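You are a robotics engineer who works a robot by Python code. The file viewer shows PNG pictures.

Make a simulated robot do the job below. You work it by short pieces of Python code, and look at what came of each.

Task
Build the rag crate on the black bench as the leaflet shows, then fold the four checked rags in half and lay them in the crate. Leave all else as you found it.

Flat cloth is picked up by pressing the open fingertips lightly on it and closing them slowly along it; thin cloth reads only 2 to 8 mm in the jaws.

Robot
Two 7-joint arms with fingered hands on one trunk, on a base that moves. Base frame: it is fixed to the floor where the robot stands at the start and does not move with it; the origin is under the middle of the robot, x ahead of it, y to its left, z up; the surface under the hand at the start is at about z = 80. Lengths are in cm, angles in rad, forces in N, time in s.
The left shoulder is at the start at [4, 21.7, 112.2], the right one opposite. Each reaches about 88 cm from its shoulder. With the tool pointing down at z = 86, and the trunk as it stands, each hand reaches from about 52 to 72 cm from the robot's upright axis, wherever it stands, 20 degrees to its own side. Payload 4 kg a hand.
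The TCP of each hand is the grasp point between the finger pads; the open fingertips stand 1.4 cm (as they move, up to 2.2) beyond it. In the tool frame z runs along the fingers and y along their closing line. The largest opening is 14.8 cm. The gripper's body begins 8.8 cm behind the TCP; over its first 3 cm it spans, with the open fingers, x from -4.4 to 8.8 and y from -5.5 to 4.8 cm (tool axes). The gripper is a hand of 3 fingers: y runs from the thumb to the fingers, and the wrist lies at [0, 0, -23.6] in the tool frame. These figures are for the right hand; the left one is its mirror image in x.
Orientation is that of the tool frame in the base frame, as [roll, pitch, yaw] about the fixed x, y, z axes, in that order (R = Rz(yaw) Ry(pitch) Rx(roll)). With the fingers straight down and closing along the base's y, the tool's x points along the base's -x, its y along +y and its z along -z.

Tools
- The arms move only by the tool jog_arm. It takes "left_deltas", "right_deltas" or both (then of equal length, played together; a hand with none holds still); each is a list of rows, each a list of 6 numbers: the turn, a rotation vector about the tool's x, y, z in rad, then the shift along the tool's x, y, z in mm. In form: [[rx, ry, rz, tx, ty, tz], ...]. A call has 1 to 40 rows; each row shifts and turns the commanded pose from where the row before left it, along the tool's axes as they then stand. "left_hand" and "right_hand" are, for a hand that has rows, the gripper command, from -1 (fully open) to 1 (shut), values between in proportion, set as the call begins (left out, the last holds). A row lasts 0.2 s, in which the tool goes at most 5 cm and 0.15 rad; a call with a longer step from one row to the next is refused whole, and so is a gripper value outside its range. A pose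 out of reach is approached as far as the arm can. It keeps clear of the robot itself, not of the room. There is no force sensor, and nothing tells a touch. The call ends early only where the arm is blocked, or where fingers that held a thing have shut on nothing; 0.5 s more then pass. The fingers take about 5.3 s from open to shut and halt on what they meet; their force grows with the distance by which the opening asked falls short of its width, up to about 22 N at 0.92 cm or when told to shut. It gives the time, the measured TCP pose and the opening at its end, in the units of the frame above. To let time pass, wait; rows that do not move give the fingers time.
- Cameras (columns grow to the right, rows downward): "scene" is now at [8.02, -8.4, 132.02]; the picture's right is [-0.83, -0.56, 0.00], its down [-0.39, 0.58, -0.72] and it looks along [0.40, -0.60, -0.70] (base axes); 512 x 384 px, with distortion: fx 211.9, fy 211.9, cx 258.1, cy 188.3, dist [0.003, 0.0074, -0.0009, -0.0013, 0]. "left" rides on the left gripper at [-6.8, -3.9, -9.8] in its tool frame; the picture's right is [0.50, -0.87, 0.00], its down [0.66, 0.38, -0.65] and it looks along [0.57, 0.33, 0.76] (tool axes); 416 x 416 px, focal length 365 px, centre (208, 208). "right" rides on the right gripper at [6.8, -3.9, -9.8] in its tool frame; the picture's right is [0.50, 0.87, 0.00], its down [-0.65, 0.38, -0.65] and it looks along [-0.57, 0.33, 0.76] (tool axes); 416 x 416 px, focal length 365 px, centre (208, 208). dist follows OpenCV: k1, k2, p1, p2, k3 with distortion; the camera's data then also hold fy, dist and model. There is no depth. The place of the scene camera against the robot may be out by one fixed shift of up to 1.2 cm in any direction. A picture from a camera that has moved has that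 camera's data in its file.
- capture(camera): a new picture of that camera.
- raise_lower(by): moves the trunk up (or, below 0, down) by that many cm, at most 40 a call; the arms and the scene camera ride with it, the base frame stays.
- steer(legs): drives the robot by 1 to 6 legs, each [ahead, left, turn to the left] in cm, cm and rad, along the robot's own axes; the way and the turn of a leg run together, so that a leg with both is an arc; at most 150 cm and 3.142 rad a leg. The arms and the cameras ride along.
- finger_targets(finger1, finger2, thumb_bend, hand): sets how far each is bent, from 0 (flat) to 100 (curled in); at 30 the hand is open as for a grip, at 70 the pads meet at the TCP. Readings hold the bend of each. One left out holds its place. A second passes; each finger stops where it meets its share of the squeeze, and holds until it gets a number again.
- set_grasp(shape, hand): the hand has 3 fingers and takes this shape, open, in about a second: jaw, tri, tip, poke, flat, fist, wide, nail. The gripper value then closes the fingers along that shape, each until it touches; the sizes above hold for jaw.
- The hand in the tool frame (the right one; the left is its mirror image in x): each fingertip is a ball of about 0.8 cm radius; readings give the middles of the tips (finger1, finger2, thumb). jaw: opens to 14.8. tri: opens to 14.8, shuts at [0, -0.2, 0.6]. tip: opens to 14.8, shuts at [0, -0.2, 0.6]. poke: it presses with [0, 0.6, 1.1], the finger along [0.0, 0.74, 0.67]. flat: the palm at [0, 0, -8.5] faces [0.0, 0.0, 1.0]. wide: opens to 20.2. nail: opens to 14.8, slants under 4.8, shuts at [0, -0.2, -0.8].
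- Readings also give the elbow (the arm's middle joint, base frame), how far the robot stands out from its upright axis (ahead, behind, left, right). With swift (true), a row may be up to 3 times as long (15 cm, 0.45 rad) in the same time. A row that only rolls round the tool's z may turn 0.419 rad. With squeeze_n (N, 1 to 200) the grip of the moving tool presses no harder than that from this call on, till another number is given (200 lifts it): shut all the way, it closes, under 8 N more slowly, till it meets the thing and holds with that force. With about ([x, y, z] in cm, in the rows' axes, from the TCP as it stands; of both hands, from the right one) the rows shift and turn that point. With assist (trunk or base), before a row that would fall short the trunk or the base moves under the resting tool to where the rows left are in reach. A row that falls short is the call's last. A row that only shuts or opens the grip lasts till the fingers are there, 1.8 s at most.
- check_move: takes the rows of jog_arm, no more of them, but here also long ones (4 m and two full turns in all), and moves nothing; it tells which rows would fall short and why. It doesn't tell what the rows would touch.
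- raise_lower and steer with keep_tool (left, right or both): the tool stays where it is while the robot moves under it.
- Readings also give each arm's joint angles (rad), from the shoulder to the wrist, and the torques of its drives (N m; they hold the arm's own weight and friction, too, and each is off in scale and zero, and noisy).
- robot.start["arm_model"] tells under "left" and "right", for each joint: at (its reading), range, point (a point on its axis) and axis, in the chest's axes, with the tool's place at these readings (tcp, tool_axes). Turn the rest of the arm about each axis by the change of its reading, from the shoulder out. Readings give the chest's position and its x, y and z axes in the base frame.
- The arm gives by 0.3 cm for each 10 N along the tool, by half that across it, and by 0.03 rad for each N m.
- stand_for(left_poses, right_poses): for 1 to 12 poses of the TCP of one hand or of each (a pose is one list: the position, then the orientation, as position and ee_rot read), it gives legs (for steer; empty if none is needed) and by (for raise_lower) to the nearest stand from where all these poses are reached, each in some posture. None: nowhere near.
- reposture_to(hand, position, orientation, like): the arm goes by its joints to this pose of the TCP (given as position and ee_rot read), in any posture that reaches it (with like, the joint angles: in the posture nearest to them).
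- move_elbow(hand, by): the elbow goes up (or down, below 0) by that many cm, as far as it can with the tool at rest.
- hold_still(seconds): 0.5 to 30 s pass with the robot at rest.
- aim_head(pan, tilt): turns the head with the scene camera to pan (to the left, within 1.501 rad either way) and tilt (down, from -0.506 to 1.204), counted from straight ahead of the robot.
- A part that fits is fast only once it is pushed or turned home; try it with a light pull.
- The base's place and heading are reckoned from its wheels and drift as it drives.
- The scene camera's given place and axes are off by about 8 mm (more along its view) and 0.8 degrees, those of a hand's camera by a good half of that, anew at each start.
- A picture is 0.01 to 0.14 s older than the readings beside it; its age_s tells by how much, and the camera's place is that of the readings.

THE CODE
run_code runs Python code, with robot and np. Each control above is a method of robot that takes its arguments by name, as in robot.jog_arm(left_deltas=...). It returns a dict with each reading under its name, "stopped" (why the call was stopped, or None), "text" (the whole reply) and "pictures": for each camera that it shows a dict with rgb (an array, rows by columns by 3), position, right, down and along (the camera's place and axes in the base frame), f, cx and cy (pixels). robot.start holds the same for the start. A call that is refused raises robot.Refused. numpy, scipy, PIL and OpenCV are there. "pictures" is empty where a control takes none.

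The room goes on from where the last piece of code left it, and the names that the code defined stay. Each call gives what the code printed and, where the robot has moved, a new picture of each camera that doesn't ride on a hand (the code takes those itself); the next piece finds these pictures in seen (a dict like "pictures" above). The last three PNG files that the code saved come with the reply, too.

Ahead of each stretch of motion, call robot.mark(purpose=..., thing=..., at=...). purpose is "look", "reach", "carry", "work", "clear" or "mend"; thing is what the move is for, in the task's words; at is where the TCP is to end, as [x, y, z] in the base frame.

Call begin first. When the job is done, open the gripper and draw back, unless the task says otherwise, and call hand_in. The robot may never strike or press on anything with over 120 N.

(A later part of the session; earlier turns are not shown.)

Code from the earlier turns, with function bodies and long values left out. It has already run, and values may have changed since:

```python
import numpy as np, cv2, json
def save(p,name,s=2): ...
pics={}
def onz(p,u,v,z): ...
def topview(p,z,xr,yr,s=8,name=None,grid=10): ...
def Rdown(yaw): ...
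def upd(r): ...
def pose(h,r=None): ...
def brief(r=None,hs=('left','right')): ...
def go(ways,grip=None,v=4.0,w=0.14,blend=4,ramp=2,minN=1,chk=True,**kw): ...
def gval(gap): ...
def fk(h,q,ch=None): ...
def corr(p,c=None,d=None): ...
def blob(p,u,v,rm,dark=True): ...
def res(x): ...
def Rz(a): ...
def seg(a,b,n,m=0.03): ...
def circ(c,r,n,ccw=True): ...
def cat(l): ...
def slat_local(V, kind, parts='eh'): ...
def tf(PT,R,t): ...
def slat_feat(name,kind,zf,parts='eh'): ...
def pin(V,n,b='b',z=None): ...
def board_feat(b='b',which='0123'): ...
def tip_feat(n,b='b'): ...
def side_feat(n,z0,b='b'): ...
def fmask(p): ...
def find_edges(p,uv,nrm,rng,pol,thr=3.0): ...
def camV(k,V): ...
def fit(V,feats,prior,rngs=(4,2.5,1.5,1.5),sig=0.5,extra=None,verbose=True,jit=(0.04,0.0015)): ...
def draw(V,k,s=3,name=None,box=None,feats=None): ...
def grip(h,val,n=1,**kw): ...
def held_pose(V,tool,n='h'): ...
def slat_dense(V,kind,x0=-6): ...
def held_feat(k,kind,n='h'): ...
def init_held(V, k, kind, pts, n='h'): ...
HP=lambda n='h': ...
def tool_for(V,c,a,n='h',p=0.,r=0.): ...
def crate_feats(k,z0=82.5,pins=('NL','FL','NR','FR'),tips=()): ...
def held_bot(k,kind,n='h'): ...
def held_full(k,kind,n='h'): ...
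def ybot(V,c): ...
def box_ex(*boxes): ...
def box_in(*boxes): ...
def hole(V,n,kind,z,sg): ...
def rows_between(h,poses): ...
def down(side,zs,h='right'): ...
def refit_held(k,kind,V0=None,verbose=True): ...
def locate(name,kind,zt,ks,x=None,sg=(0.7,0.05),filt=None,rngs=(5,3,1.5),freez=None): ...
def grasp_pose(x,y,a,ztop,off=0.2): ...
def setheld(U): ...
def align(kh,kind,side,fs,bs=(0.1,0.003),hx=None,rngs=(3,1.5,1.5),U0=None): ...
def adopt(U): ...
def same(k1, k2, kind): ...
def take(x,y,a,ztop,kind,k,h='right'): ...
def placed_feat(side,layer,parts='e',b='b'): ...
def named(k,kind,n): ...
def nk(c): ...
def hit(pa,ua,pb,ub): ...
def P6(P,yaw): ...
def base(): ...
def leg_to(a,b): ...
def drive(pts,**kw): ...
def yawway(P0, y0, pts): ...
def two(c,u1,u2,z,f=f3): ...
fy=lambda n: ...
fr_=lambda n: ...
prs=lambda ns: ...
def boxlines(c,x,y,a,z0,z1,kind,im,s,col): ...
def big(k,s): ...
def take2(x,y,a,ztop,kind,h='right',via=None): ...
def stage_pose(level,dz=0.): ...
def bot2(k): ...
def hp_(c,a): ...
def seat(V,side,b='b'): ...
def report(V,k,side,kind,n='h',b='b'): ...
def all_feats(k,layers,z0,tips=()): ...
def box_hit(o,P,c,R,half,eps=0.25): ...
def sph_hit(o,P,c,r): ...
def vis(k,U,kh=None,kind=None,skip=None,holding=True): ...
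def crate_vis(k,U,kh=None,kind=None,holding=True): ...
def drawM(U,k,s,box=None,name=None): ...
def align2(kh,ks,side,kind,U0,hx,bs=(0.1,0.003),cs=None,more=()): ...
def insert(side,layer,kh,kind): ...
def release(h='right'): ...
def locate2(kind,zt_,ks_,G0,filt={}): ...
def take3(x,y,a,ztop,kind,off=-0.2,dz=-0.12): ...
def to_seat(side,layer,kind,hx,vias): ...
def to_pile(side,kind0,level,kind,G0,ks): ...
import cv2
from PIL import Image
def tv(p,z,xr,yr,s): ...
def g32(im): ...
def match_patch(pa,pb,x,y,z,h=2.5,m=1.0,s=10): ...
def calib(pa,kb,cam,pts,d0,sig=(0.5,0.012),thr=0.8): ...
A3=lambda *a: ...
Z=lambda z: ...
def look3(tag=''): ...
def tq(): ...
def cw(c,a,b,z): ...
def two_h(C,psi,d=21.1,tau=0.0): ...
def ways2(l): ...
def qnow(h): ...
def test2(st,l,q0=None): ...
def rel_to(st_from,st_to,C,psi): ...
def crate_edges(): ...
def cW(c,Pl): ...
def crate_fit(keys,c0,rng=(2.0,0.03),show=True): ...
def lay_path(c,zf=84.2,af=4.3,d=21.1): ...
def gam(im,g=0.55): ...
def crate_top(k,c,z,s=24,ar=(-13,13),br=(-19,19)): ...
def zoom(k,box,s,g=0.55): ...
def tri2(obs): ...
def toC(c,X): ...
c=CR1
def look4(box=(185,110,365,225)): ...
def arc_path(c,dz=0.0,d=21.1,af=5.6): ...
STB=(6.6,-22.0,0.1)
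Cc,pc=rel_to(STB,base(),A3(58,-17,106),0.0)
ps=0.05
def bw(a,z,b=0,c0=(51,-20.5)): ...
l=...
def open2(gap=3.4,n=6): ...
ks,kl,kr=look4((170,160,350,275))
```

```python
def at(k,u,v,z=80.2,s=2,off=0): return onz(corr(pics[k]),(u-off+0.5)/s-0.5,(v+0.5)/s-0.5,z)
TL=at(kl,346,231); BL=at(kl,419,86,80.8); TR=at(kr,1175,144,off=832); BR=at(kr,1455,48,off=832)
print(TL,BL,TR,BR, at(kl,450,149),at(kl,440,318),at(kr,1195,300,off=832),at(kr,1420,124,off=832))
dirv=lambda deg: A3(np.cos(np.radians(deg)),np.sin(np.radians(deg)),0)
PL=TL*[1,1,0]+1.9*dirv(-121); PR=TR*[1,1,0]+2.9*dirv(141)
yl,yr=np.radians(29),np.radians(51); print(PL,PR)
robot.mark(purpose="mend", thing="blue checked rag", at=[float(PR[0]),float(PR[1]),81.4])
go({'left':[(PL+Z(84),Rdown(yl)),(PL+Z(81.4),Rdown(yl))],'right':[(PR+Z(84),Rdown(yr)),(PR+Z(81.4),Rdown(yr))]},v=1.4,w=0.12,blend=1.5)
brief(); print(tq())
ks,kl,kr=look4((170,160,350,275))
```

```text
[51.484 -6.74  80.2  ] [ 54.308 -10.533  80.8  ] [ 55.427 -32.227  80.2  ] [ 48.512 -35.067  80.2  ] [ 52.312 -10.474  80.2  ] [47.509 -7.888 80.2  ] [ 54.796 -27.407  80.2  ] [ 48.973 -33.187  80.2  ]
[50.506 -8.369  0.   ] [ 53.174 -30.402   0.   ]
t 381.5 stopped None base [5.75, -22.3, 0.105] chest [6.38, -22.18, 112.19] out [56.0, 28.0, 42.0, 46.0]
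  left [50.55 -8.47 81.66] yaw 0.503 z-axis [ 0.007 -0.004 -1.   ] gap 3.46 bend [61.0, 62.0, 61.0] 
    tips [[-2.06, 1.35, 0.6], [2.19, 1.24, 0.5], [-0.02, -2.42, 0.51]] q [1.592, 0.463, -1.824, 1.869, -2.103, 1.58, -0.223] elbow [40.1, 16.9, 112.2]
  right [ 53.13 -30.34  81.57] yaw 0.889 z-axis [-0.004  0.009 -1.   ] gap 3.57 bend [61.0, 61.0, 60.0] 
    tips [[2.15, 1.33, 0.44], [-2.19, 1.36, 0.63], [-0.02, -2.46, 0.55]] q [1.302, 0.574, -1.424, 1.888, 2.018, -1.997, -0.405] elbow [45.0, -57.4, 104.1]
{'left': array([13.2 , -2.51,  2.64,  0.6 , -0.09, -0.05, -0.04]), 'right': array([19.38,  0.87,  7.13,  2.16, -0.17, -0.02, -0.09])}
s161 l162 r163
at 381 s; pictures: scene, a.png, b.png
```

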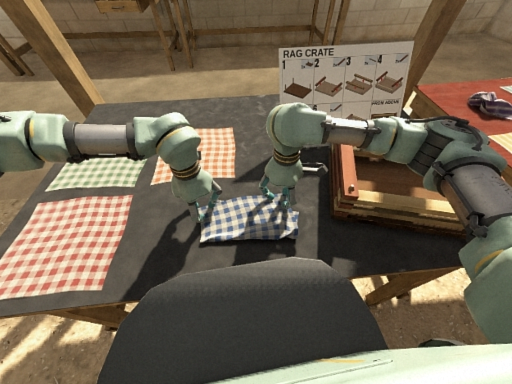

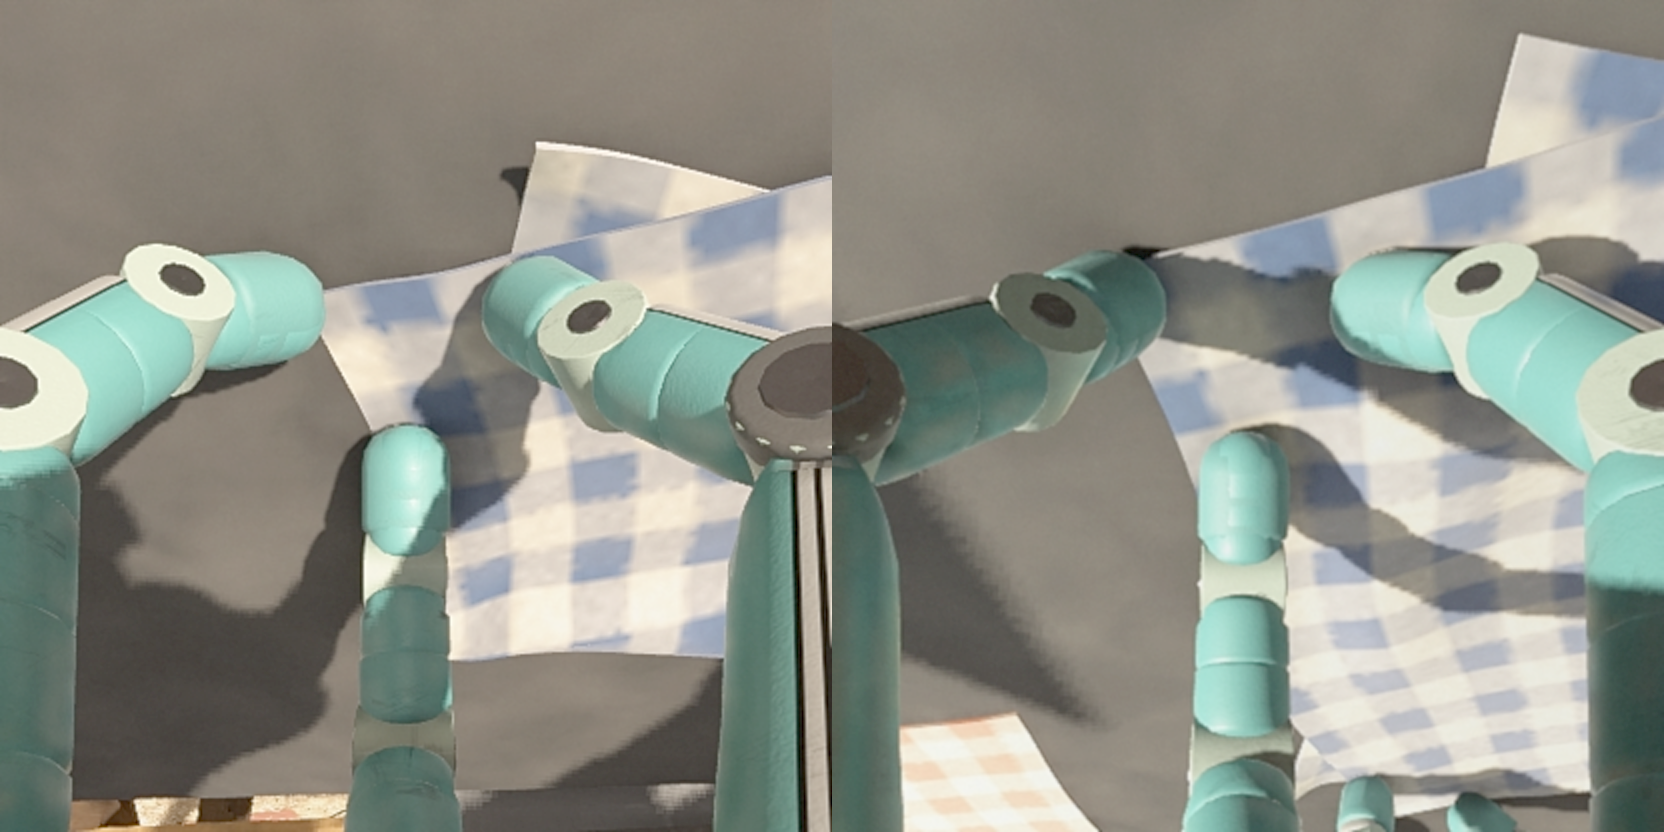

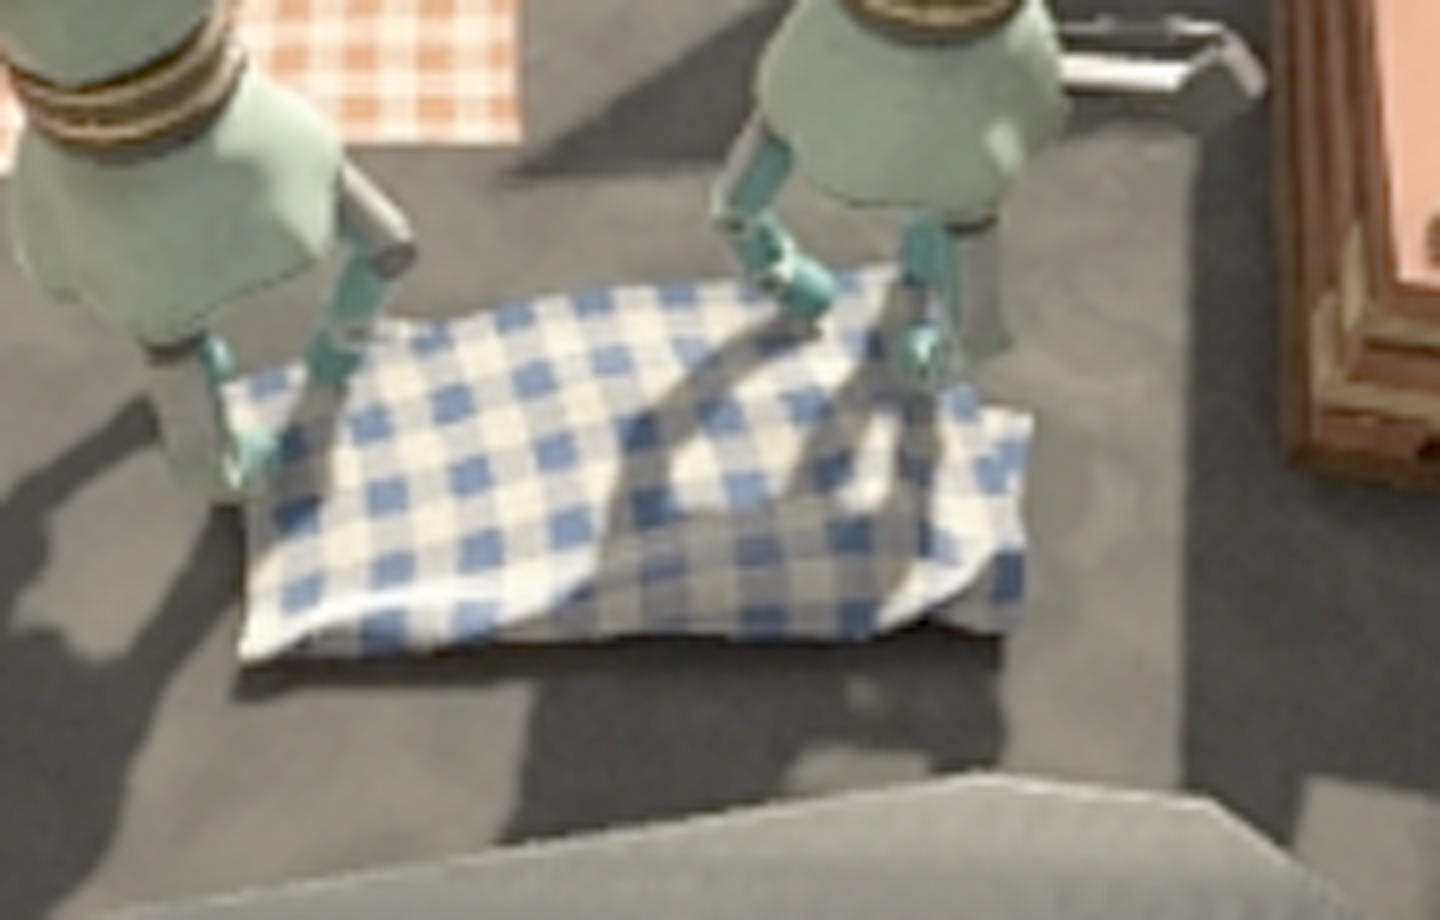

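```python
def close2(press=0.75,n=6):
    rows=[[0,0,0,0,0,press]]*2+[[0,0,0,0,0,0]]*n
    return upd(robot.jog_arm(left_deltas=rows,right_deltas=rows,left_hand=1,right_hand=1))
close2(); brief()
go({'left':[(PL+A3(-1,0,85),Rdown(yl))],'right':[(PR+A3(-1.5,0,85),Rdown(yr))]},v=1.0)
brief()
ks,kl,kr=look4((170,160,350,275))
```

```text
t 385.2 stopped None base [5.75, -22.3, 0.105] chest [6.35, -22.14, 112.18] out [56.0, 28.0, 42.0, 45.0]
  left [50.63 -8.45 81.45] yaw 0.505 z-axis [ 0.008 -0.006 -1.   ] gap 1.71 bend [75.0, 70.0, 63.0] 
    tips [[0.09, -0.36, 0.12], [1.3, 0.2, 0.32], [-0.01, -1.63, 0.3]] q [1.588, 0.461, -1.826, 1.864, -2.105, 1.576, -0.225] elbow [40.1, 16.8, 112.1]
  right [ 53.27 -30.19  81.78] yaw 0.889 z-axis [ 0.005  0.007 -1.   ] gap 0.0 bend [71.0, 70.0, 70.0] 
    tips [[0.43, 0.27, 0.7], [-0.6, 0.08, 0.85], [-0.05, -0.68, 0.64]] q [1.307, 0.571, -1.424, 1.89, 2.014, -1.998, -0.401] elbow [45.1, -57.2, 104.3]
t 387.2 stopped None base [5.75, -22.3, 0.105] chest [6.47, -22.15, 112.17] out [56.0, 28.0, 43.0, 46.0]
  left [49.44 -8.3  84.77] yaw 0.505 z-axis [-0.007 -0.002 -1.   ] gap 1.68 bend [75.0, 70.0, 63.0] 
    tips [[0.09, -0.36, 0.12], [1.3, 0.2, 0.32], [-0.01, -1.63, 0.3]] q [1.651, 0.48, -1.801, 1.923, -2.056, 1.63, -0.222] elbow [39.7, 17.4, 114.3]
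  right [ 51.59 -30.55  84.49] yaw 0.889 z-axis [-0.009 -0.005 -1.   ] gap 0.0 bend [70.0, 69.0, 70.0] 
    tips [[0.57, 0.54, 0.74], [-0.65, 0.42, 0.84], [-0.05, -0.68, 0.64]] q [1.391, 0.588, -1.459, 1.962, 2.112, -2.016, -0.325] elbow [45.4, -57.7, 106.9]
s164 l165 r166
at 388 s; pictures: scene, a.png, b.png
```

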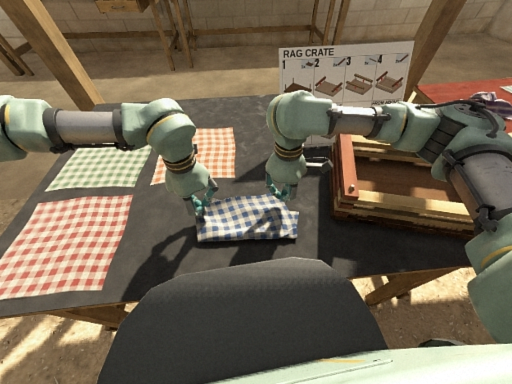

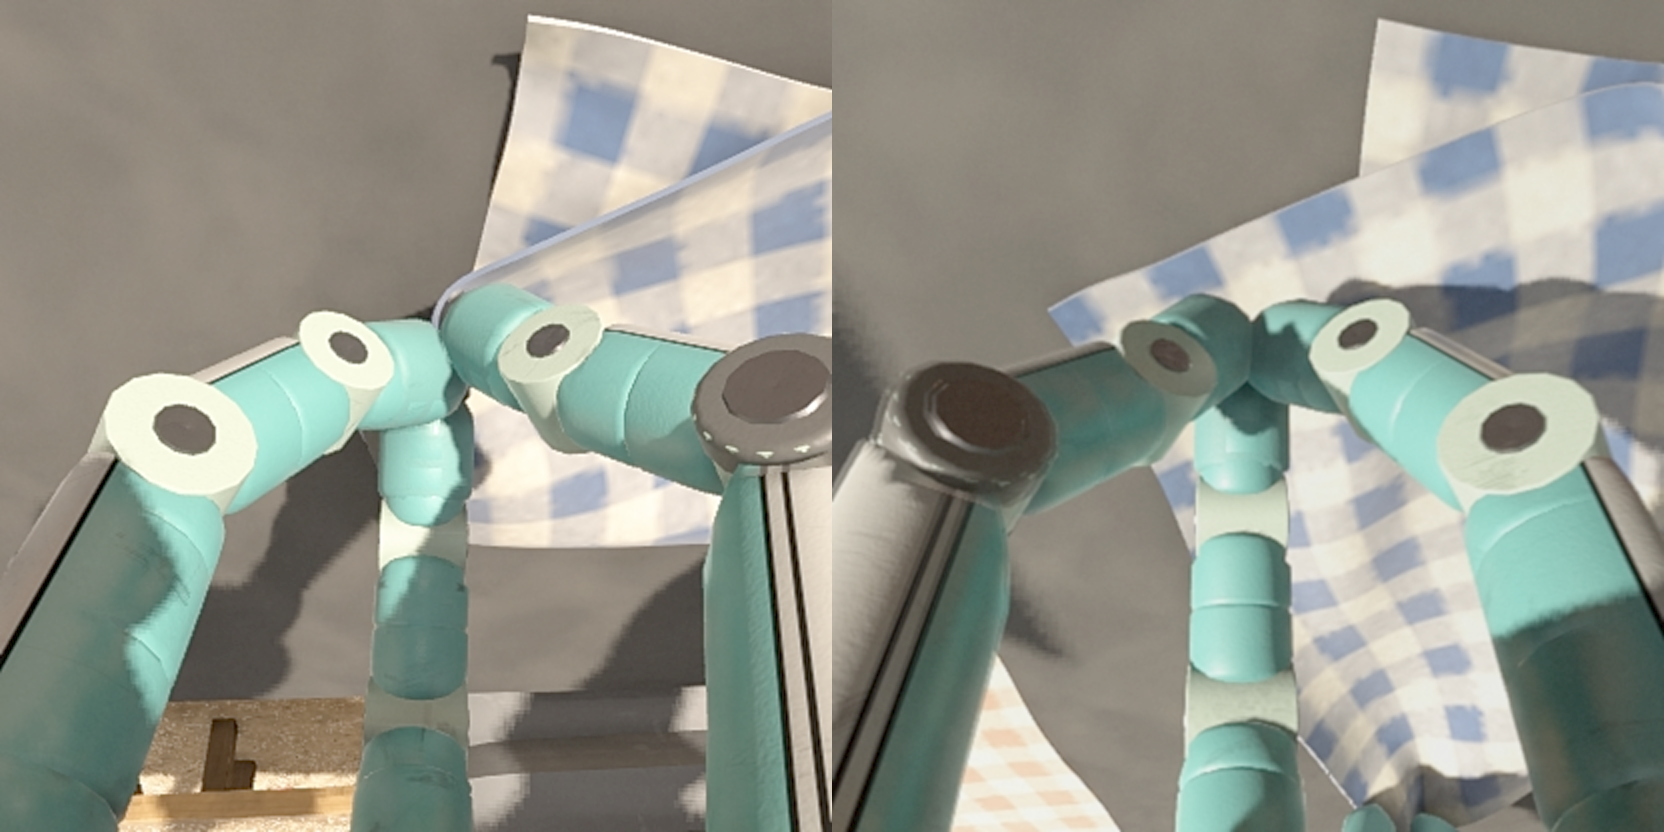

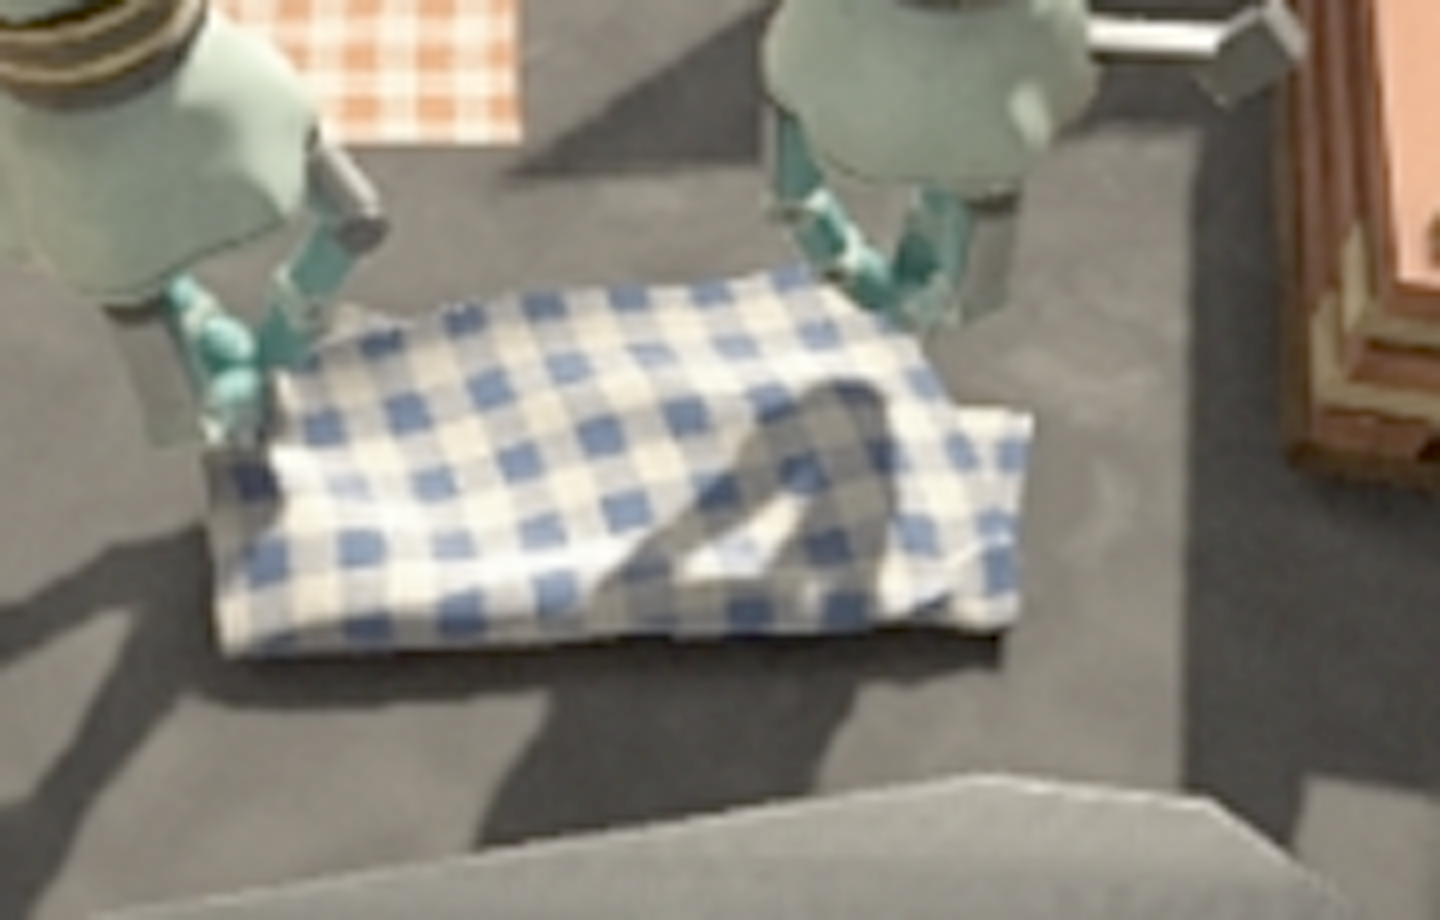

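```python
TR=at(kr,1048,310,off=832); e1=at(kr,1150,466,off=832); e2=at(kr,1280,213,off=832); BR=at(kr,1379,18,off=832); BL=at(kl,528,16,80.8)
print(TR,e1,e2,BR,BL)
u1=(e1-TR)/np.linalg.norm(e1-TR); u2=(e2-TR)/np.linalg.norm(e2-TR); bis=(u1+u2)/np.linalg.norm(u1+u2); print(np.degrees(np.arctan2(u1[1],u1[0])),np.degrees(np.arctan2(u2[1],u2[0])),np.degrees(np.arctan2(bis[1],bis[0])))
print(tri2([(kr,(1048-832)/2,155),(ks,170+812/8,160+265/8)]))
topview(corr(pics[ks]),80.3,(34,66),(-42,0),s=28,name='c.png',grid=5)
```

```text
[ 56.063 -30.103  80.2  ] [ 54.906 -24.927  80.2  ] [ 50.584 -31.658  80.2  ] [ 48.457 -35.007  80.2  ] [ 54.475 -10.536  80.8  ]
102.60557533170368 -164.15528727766574 149.22514402701898
(array([ 57.265, -28.412,  77.458]), np.float64(0.129140763960284))
at 388 s; pictures: c.png
```

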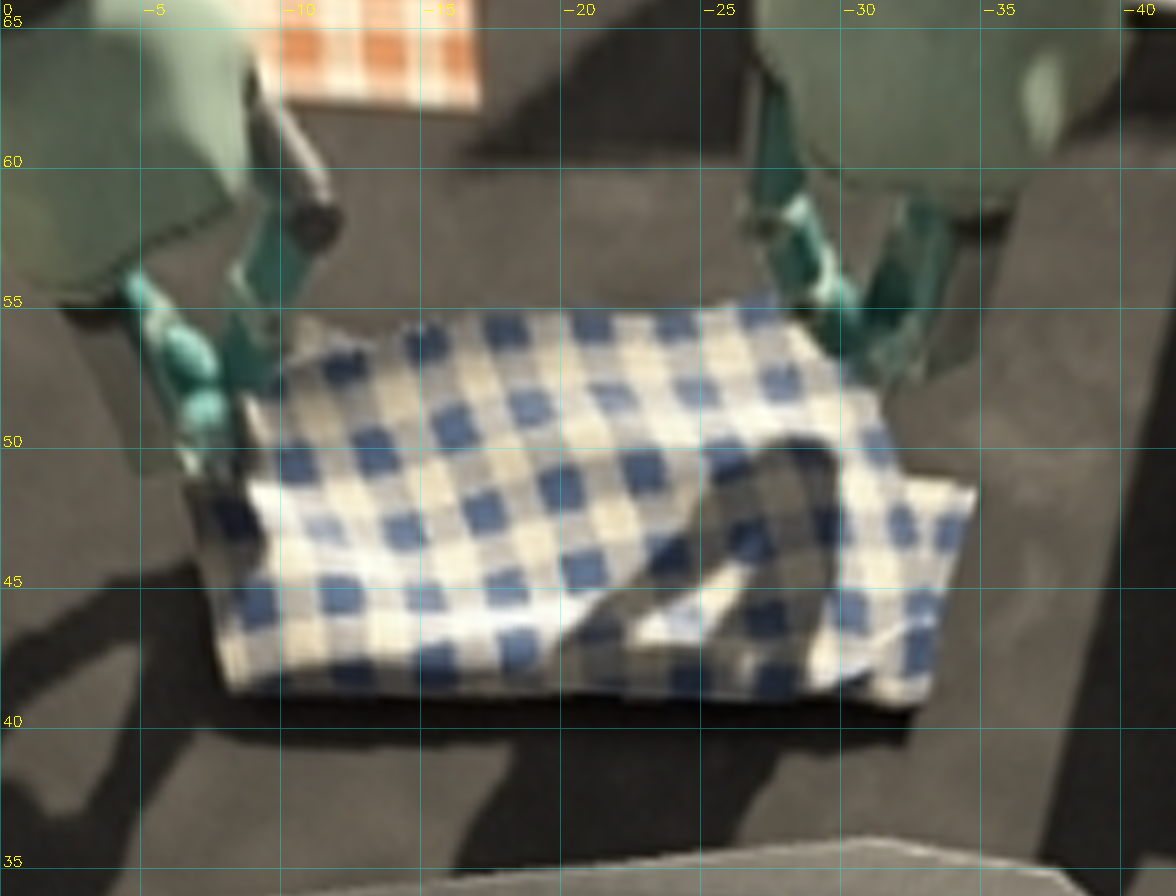

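```python
PR=TR*[1,1,0]+1.9*dirv(149); yr=np.radians(59)
Pl,Rl=pose('left')
robot.mark(purpose="mend", thing="blue checked rag", at=[float(PR[0]),float(PR[1]),81.4])
go({'right':[(PR+Z(83.8),Rdown(yr))],'left':[(Pl+A3(0,-1.3,0),Rl)]},grip={'right':gval(4.4)},v=1.0,minN=8)
go({'right':[(PR+Z(81.35),Rdown(yr))]},v=1.0); brief(hs=('right',))
k0=nk('right')
rows=[[0,0,0,0,0,0.75]]*2+[[0,0,0,0,0,0]]*6
upd(robot.jog_arm(right_deltas=rows,right_hand=1)); brief()
ks,kl,kr=look4((170,160,350,275))
save(pics[k0],'c.png',2)
```

```text
t 391.6 stopped None base [5.75, -22.3, 0.105] chest [6.43, -22.16, 112.13] out [55.0, 28.0, 41.0, 44.0]
  right [ 54.41 -29.09  81.62] yaw 1.034 z-axis [ 0.002  0.007 -1.   ] gap 4.3 bend [58.0, 58.0, 58.0] 
    tips [[2.59, 1.46, 0.55], [-2.52, 1.44, 0.6], [0.02, -3.06, 0.58]] q [1.288, 0.531, -1.389, 1.829, 2.019, -2.035, -0.557] elbow [45.5, -55.9, 103.5]
t 395.6 stopped None base [5.74, -22.3, 0.105] chest [6.28, -22.13, 112.13] out [55.0, 28.0, 41.0, 44.0]
  left [49.41 -9.58 84.83] yaw 0.505 z-axis [-0.005 -0.001 -1.   ] gap 1.68 bend [75.0, 70.0, 63.0] 
    tips [[0.09, -0.36, 0.12], [1.3, 0.2, 0.32], [-0.01, -1.63, 0.3]] q [1.649, 0.445, -1.794, 1.908, -2.054, 1.635, -0.206] elbow [40.3, 16.3, 114.2]
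  right [ 54.2  -28.94  81.72] yaw 1.035 z-axis [-0.     0.011 -1.   ] gap 0.0 bend [69.0, 70.0, 93.0] 
    tips [[1.0, -0.01, 0.8], [-0.82, -0.28, 0.79], [0.0, 0.65, 0.17]] q [1.29, 0.529, -1.389, 1.827, 2.025, -2.033, -0.557] elbow [45.5, -55.8, 103.5]
s168 l169 r170
at 397 s; pictures: scene, a.png, b.png, c.png
```

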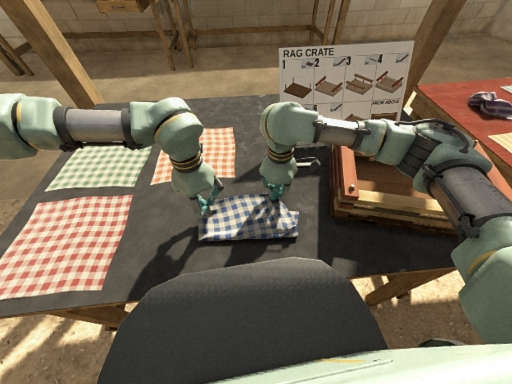

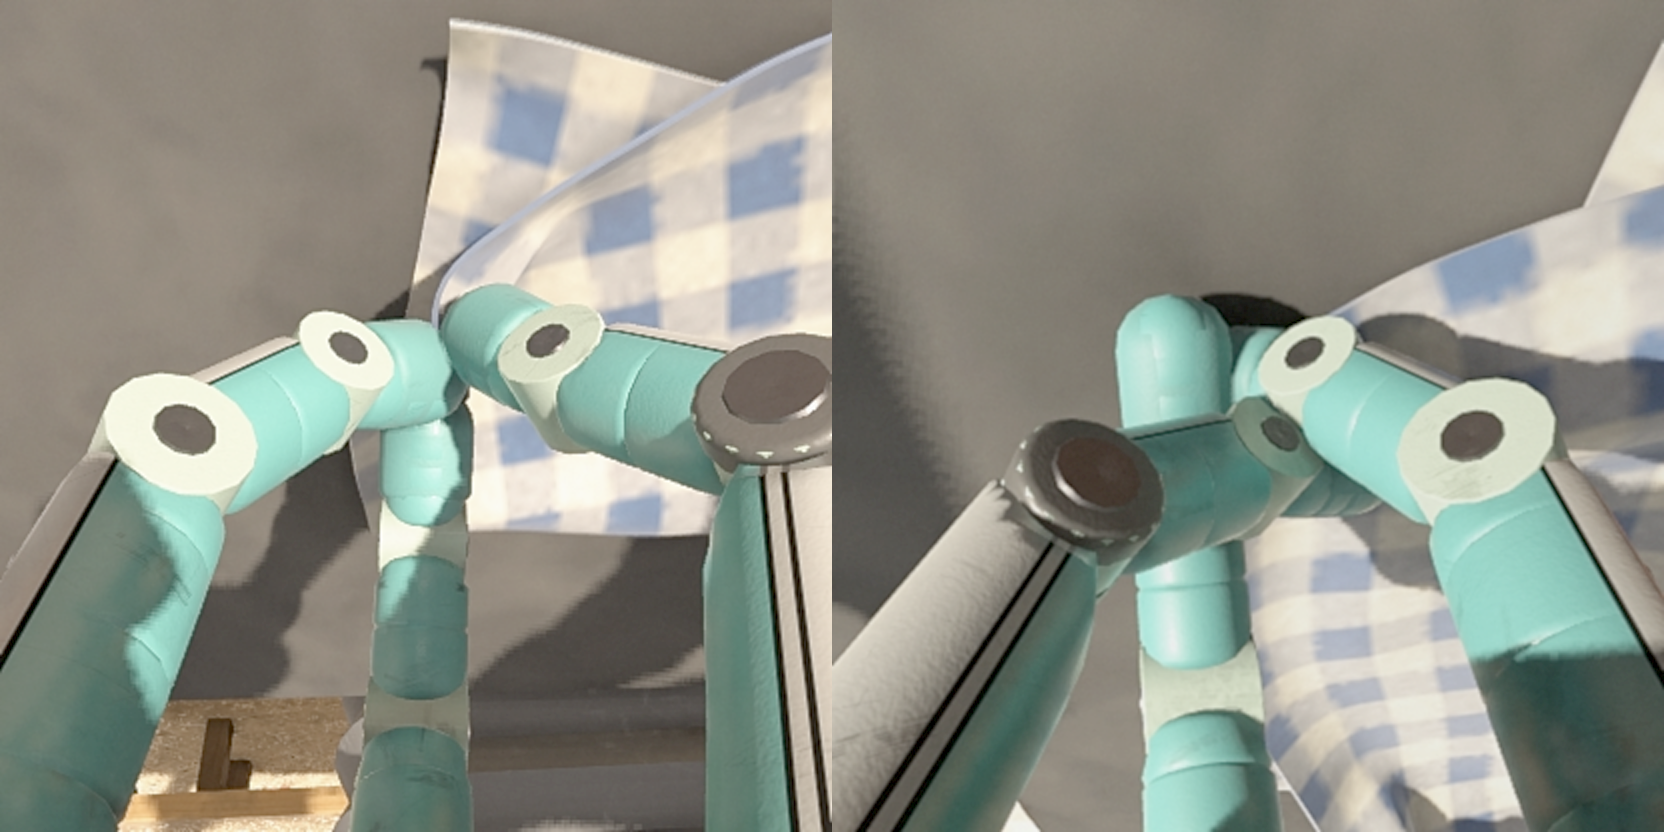

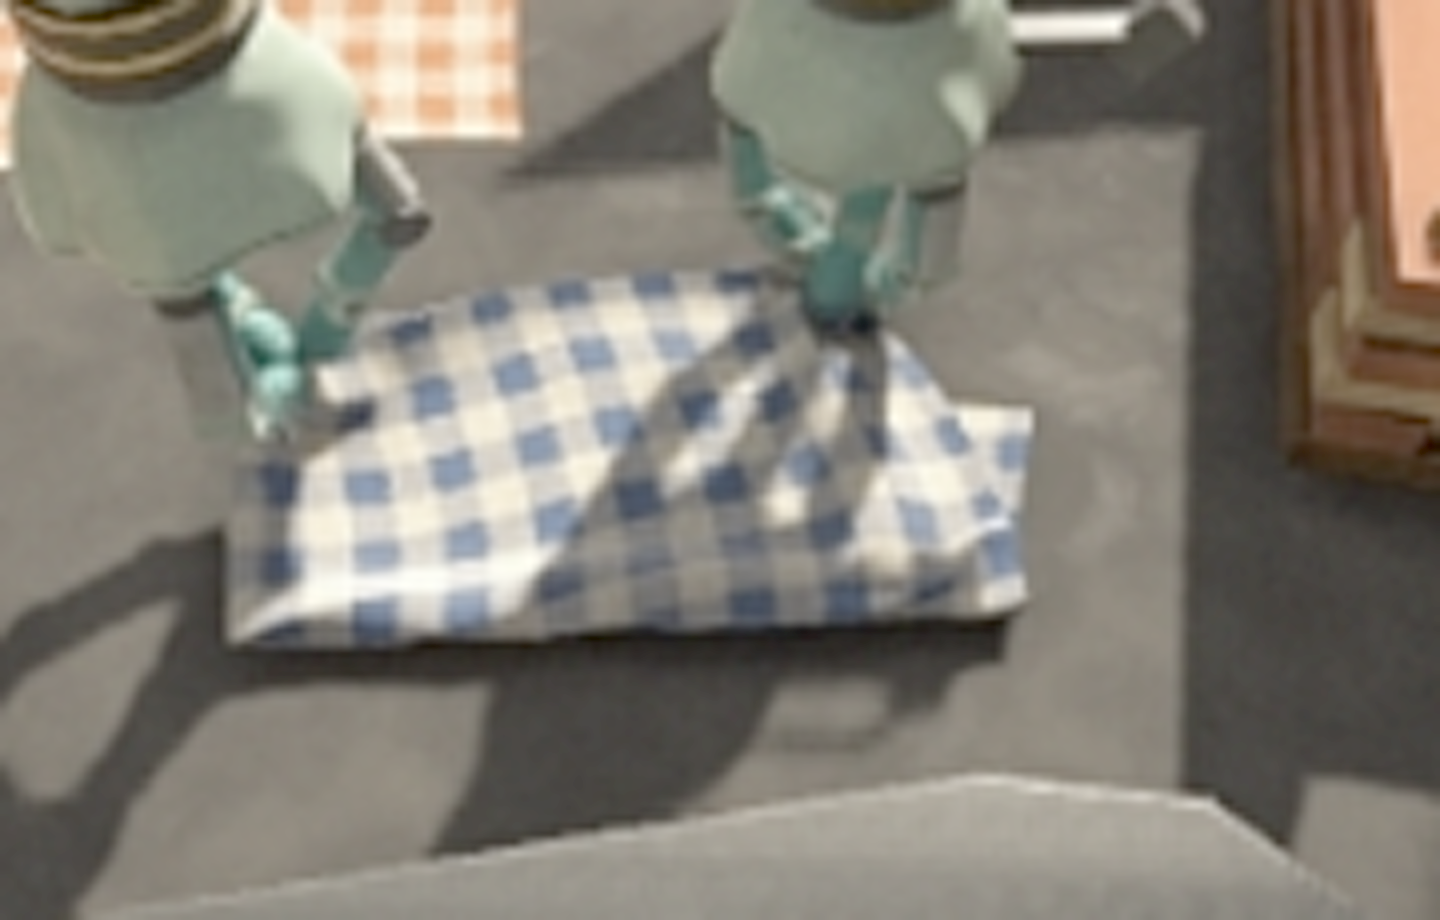

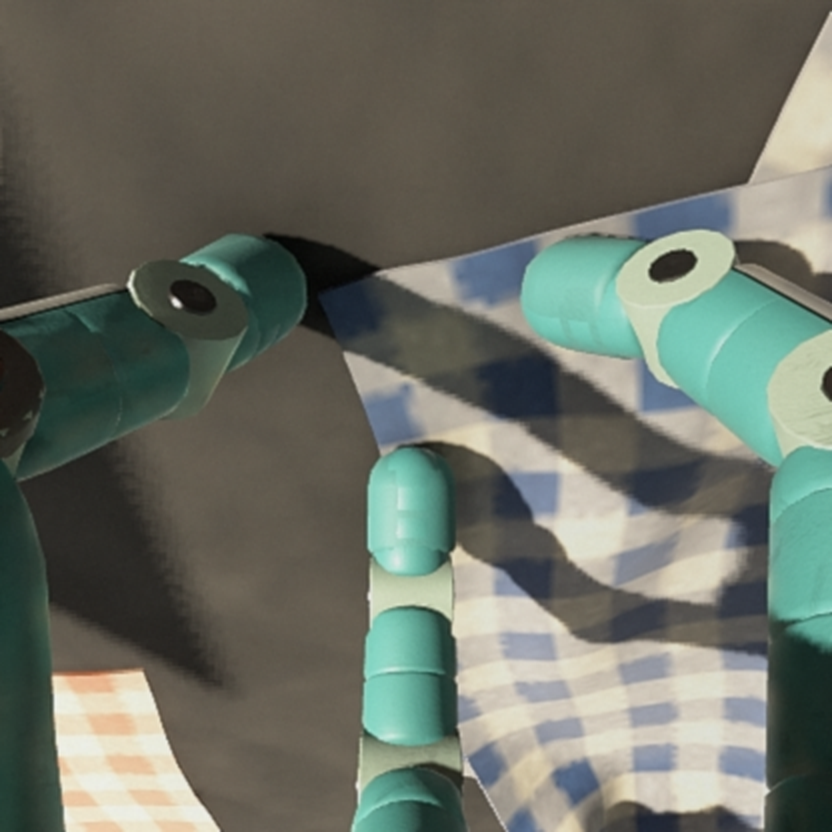

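```python
go({'right':[(PR+A3(-2.0,-0.5,85),Rdown(yr))]},v=1.0); brief()
ks,kl,kr=look4((170,160,350,275))
```

```text
t 400.7 stopped None base [5.75, -22.3, 0.105] chest [6.47, -22.16, 112.13] out [55.0, 28.0, 41.0, 45.0]
  left [49.47 -9.61 84.8 ] yaw 0.505 z-axis [-0.005 -0.001 -1.   ] gap 1.68 bend [75.0, 70.0, 63.0] 
    tips [[0.09, -0.36, 0.12], [1.3, 0.2, 0.32], [-0.01, -1.63, 0.3]] q [1.649, 0.445, -1.794, 1.911, -2.056, 1.635, -0.202] elbow [40.3, 16.3, 114.2]
  right [ 52.66 -29.81  84.48] yaw 1.027 z-axis [ 0.    -0.003 -1.   ] gap 0.0 bend [71.0, 71.0, 87.0] 
    tips [[0.9, -0.26, 0.57], [-0.79, -0.32, 0.57], [-0.03, 0.77, -0.16]] q [1.372, 0.562, -1.426, 1.922, 2.107, -2.049, -0.466] elbow [45.7, -56.9, 106.2]
s171 l172 r173
at 402 s; pictures: scene, a.png, b.png
```

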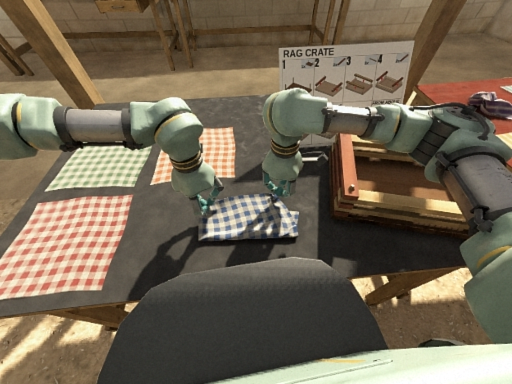

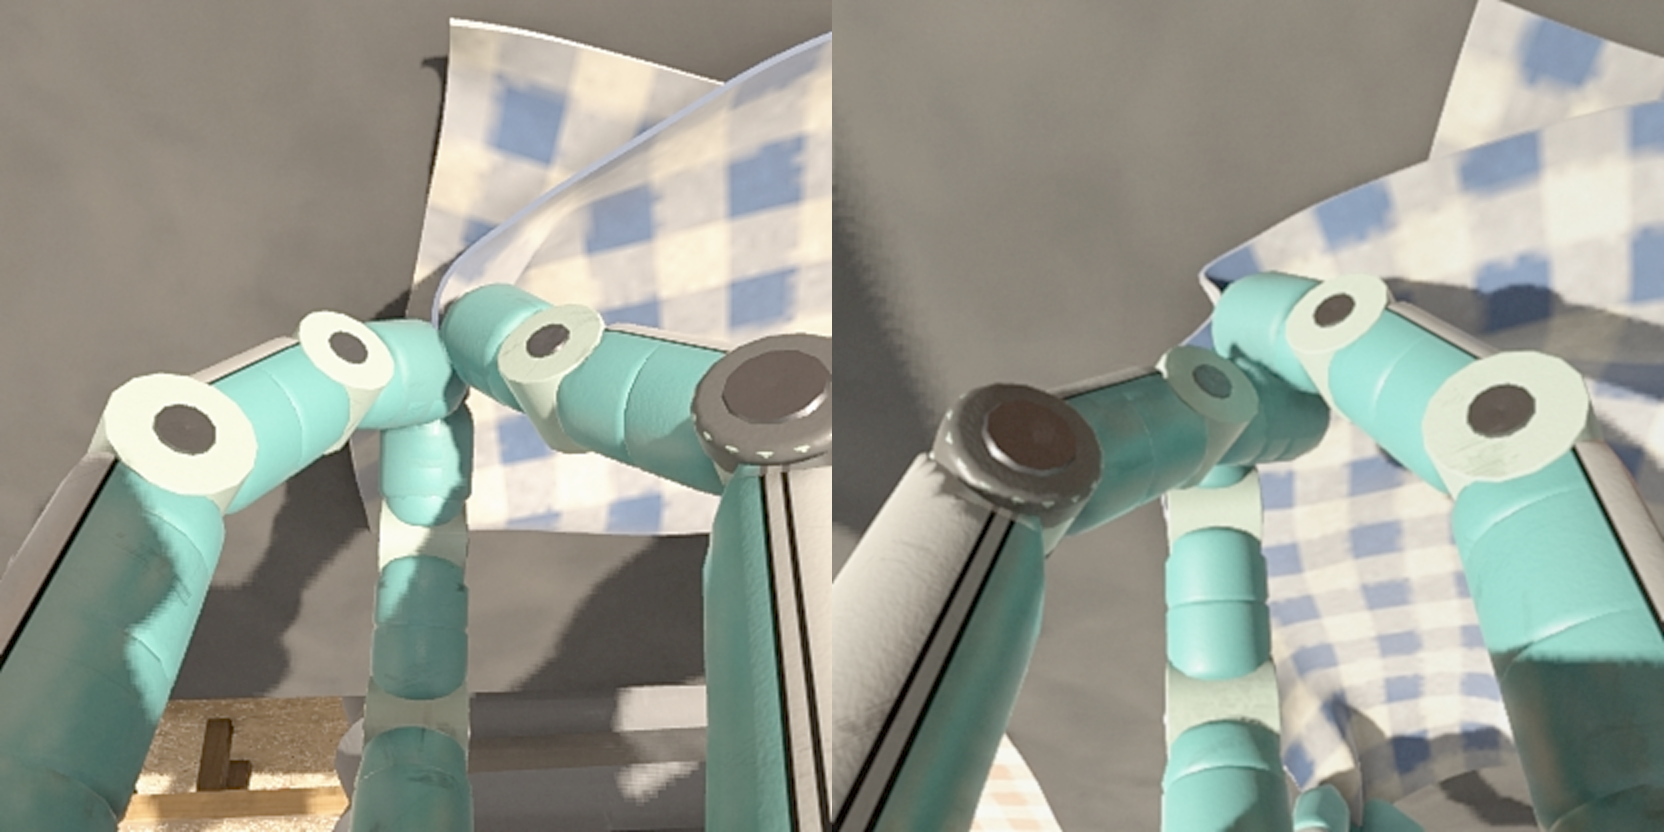

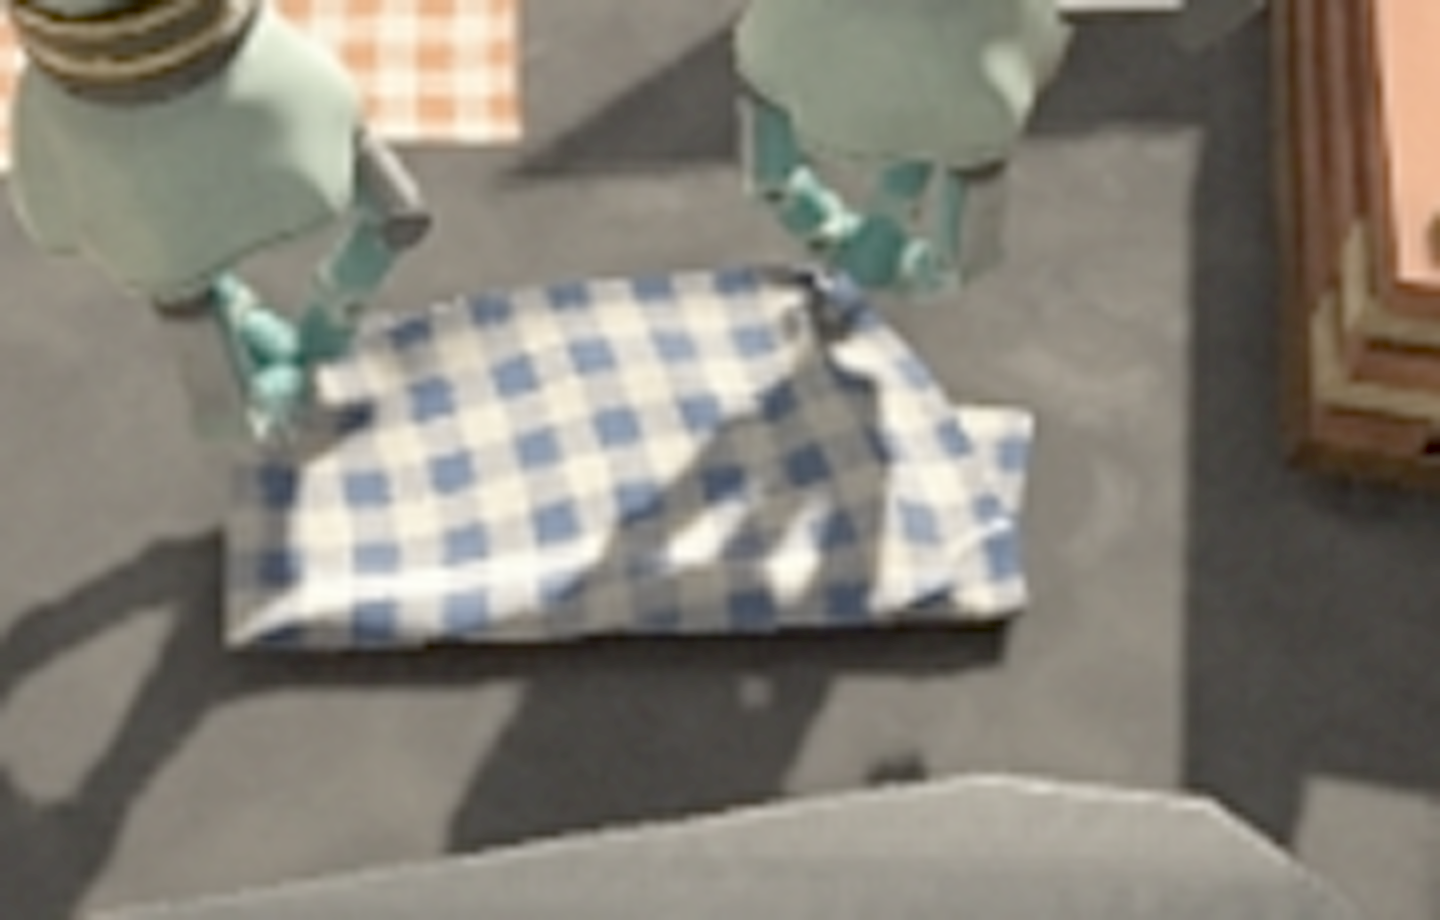

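```python
yr=np.radians(-50)
robot.mark(purpose="mend", thing="blue checked rag", at=[53.8,-28.3,81.4])
go({'right':[(A3(53.3,-29,85.5),Rdown(0.1)),(A3(53.8,-28.3,84.5),Rdown(yr))]},grip={'right':gval(4.4)},v=1.0,w=0.145)
brief()
ks,kl,kr=look4((170,160,350,275))
def tvs(keys,z,xr,yr_,s=28,name='c.png',grid=5,marks=()):
    ims=[]
    for k in keys:
        im,_,_,_=tv(corr(pics[k]),z,xr,yr_,s); im=gam(im,0.8); ov=im.copy()
        for x in range(int(np.ceil(xr[0]/grid))*grid,int(xr[1])+1,grid):
            r=int((xr[1]-x)*s); cv2.line(ov,(0,r),(im.shape[1],r),(0,255,255),1); cv2.putText(im,str(x),(2,r-2),0,0.5,(255,255,0),1)
        for y in range(int(np.ceil(yr_[0]/grid))*grid,int(yr_[1])+1,grid):
            q=int((yr_[1]-y)*s); cv2.line(ov,(q,0),(q,im.shape[0]),(0,255,255),1); cv2.putText(im,str(y),(q+2,14),0,0.5,(255,255,0),1)
        im=cv2.addWeighted(im,0.7,ov,0.3,0)
        for m in marks: cv2.circle(im,(int((yr_[1]-m[1])*s),int((xr[1]-m[0])*s)),4,(255,0,0),-1)
        ims.append(im)
    Image.fromarray(np.hstack(ims)).save(name)
tvs([ks,kr],80.3,(44,62),(-38,-20),s=40)
```

```text
t 405.7 stopped None base [5.75, -22.3, 0.105] chest [6.48, -22.15, 112.05] out [55.0, 28.0, 41.0, 43.0]
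  left [49.47 -9.61 84.81] yaw 0.505 z-axis [-0.005 -0.001 -1.   ] gap 1.68 bend [75.0, 70.0, 63.0] 
    tips [[0.09, -0.36, 0.12], [1.3, 0.2, 0.32], [-0.01, -1.63, 0.3]] q [1.651, 0.445, -1.794, 1.913, -2.054, 1.637, -0.202] elbow [40.3, 16.3, 114.2]
  right [ 53.72 -28.28  84.5 ] yaw -0.875 z-axis [-0.002 -0.006 -1.   ] gap 4.27 bend [58.0, 58.0, 59.0] 
    tips [[2.59, 1.5, 0.61], [-2.55, 1.43, 0.6], [0.05, -3.01, 0.66]] q [1.595, 0.511, -1.728, 1.854, 2.072, -1.717, 1.276] elbow [46.9, -55.1, 112.5]
s174 l175 r176
at 406 s; pictures: scene, a.png, b.png, c.png
```

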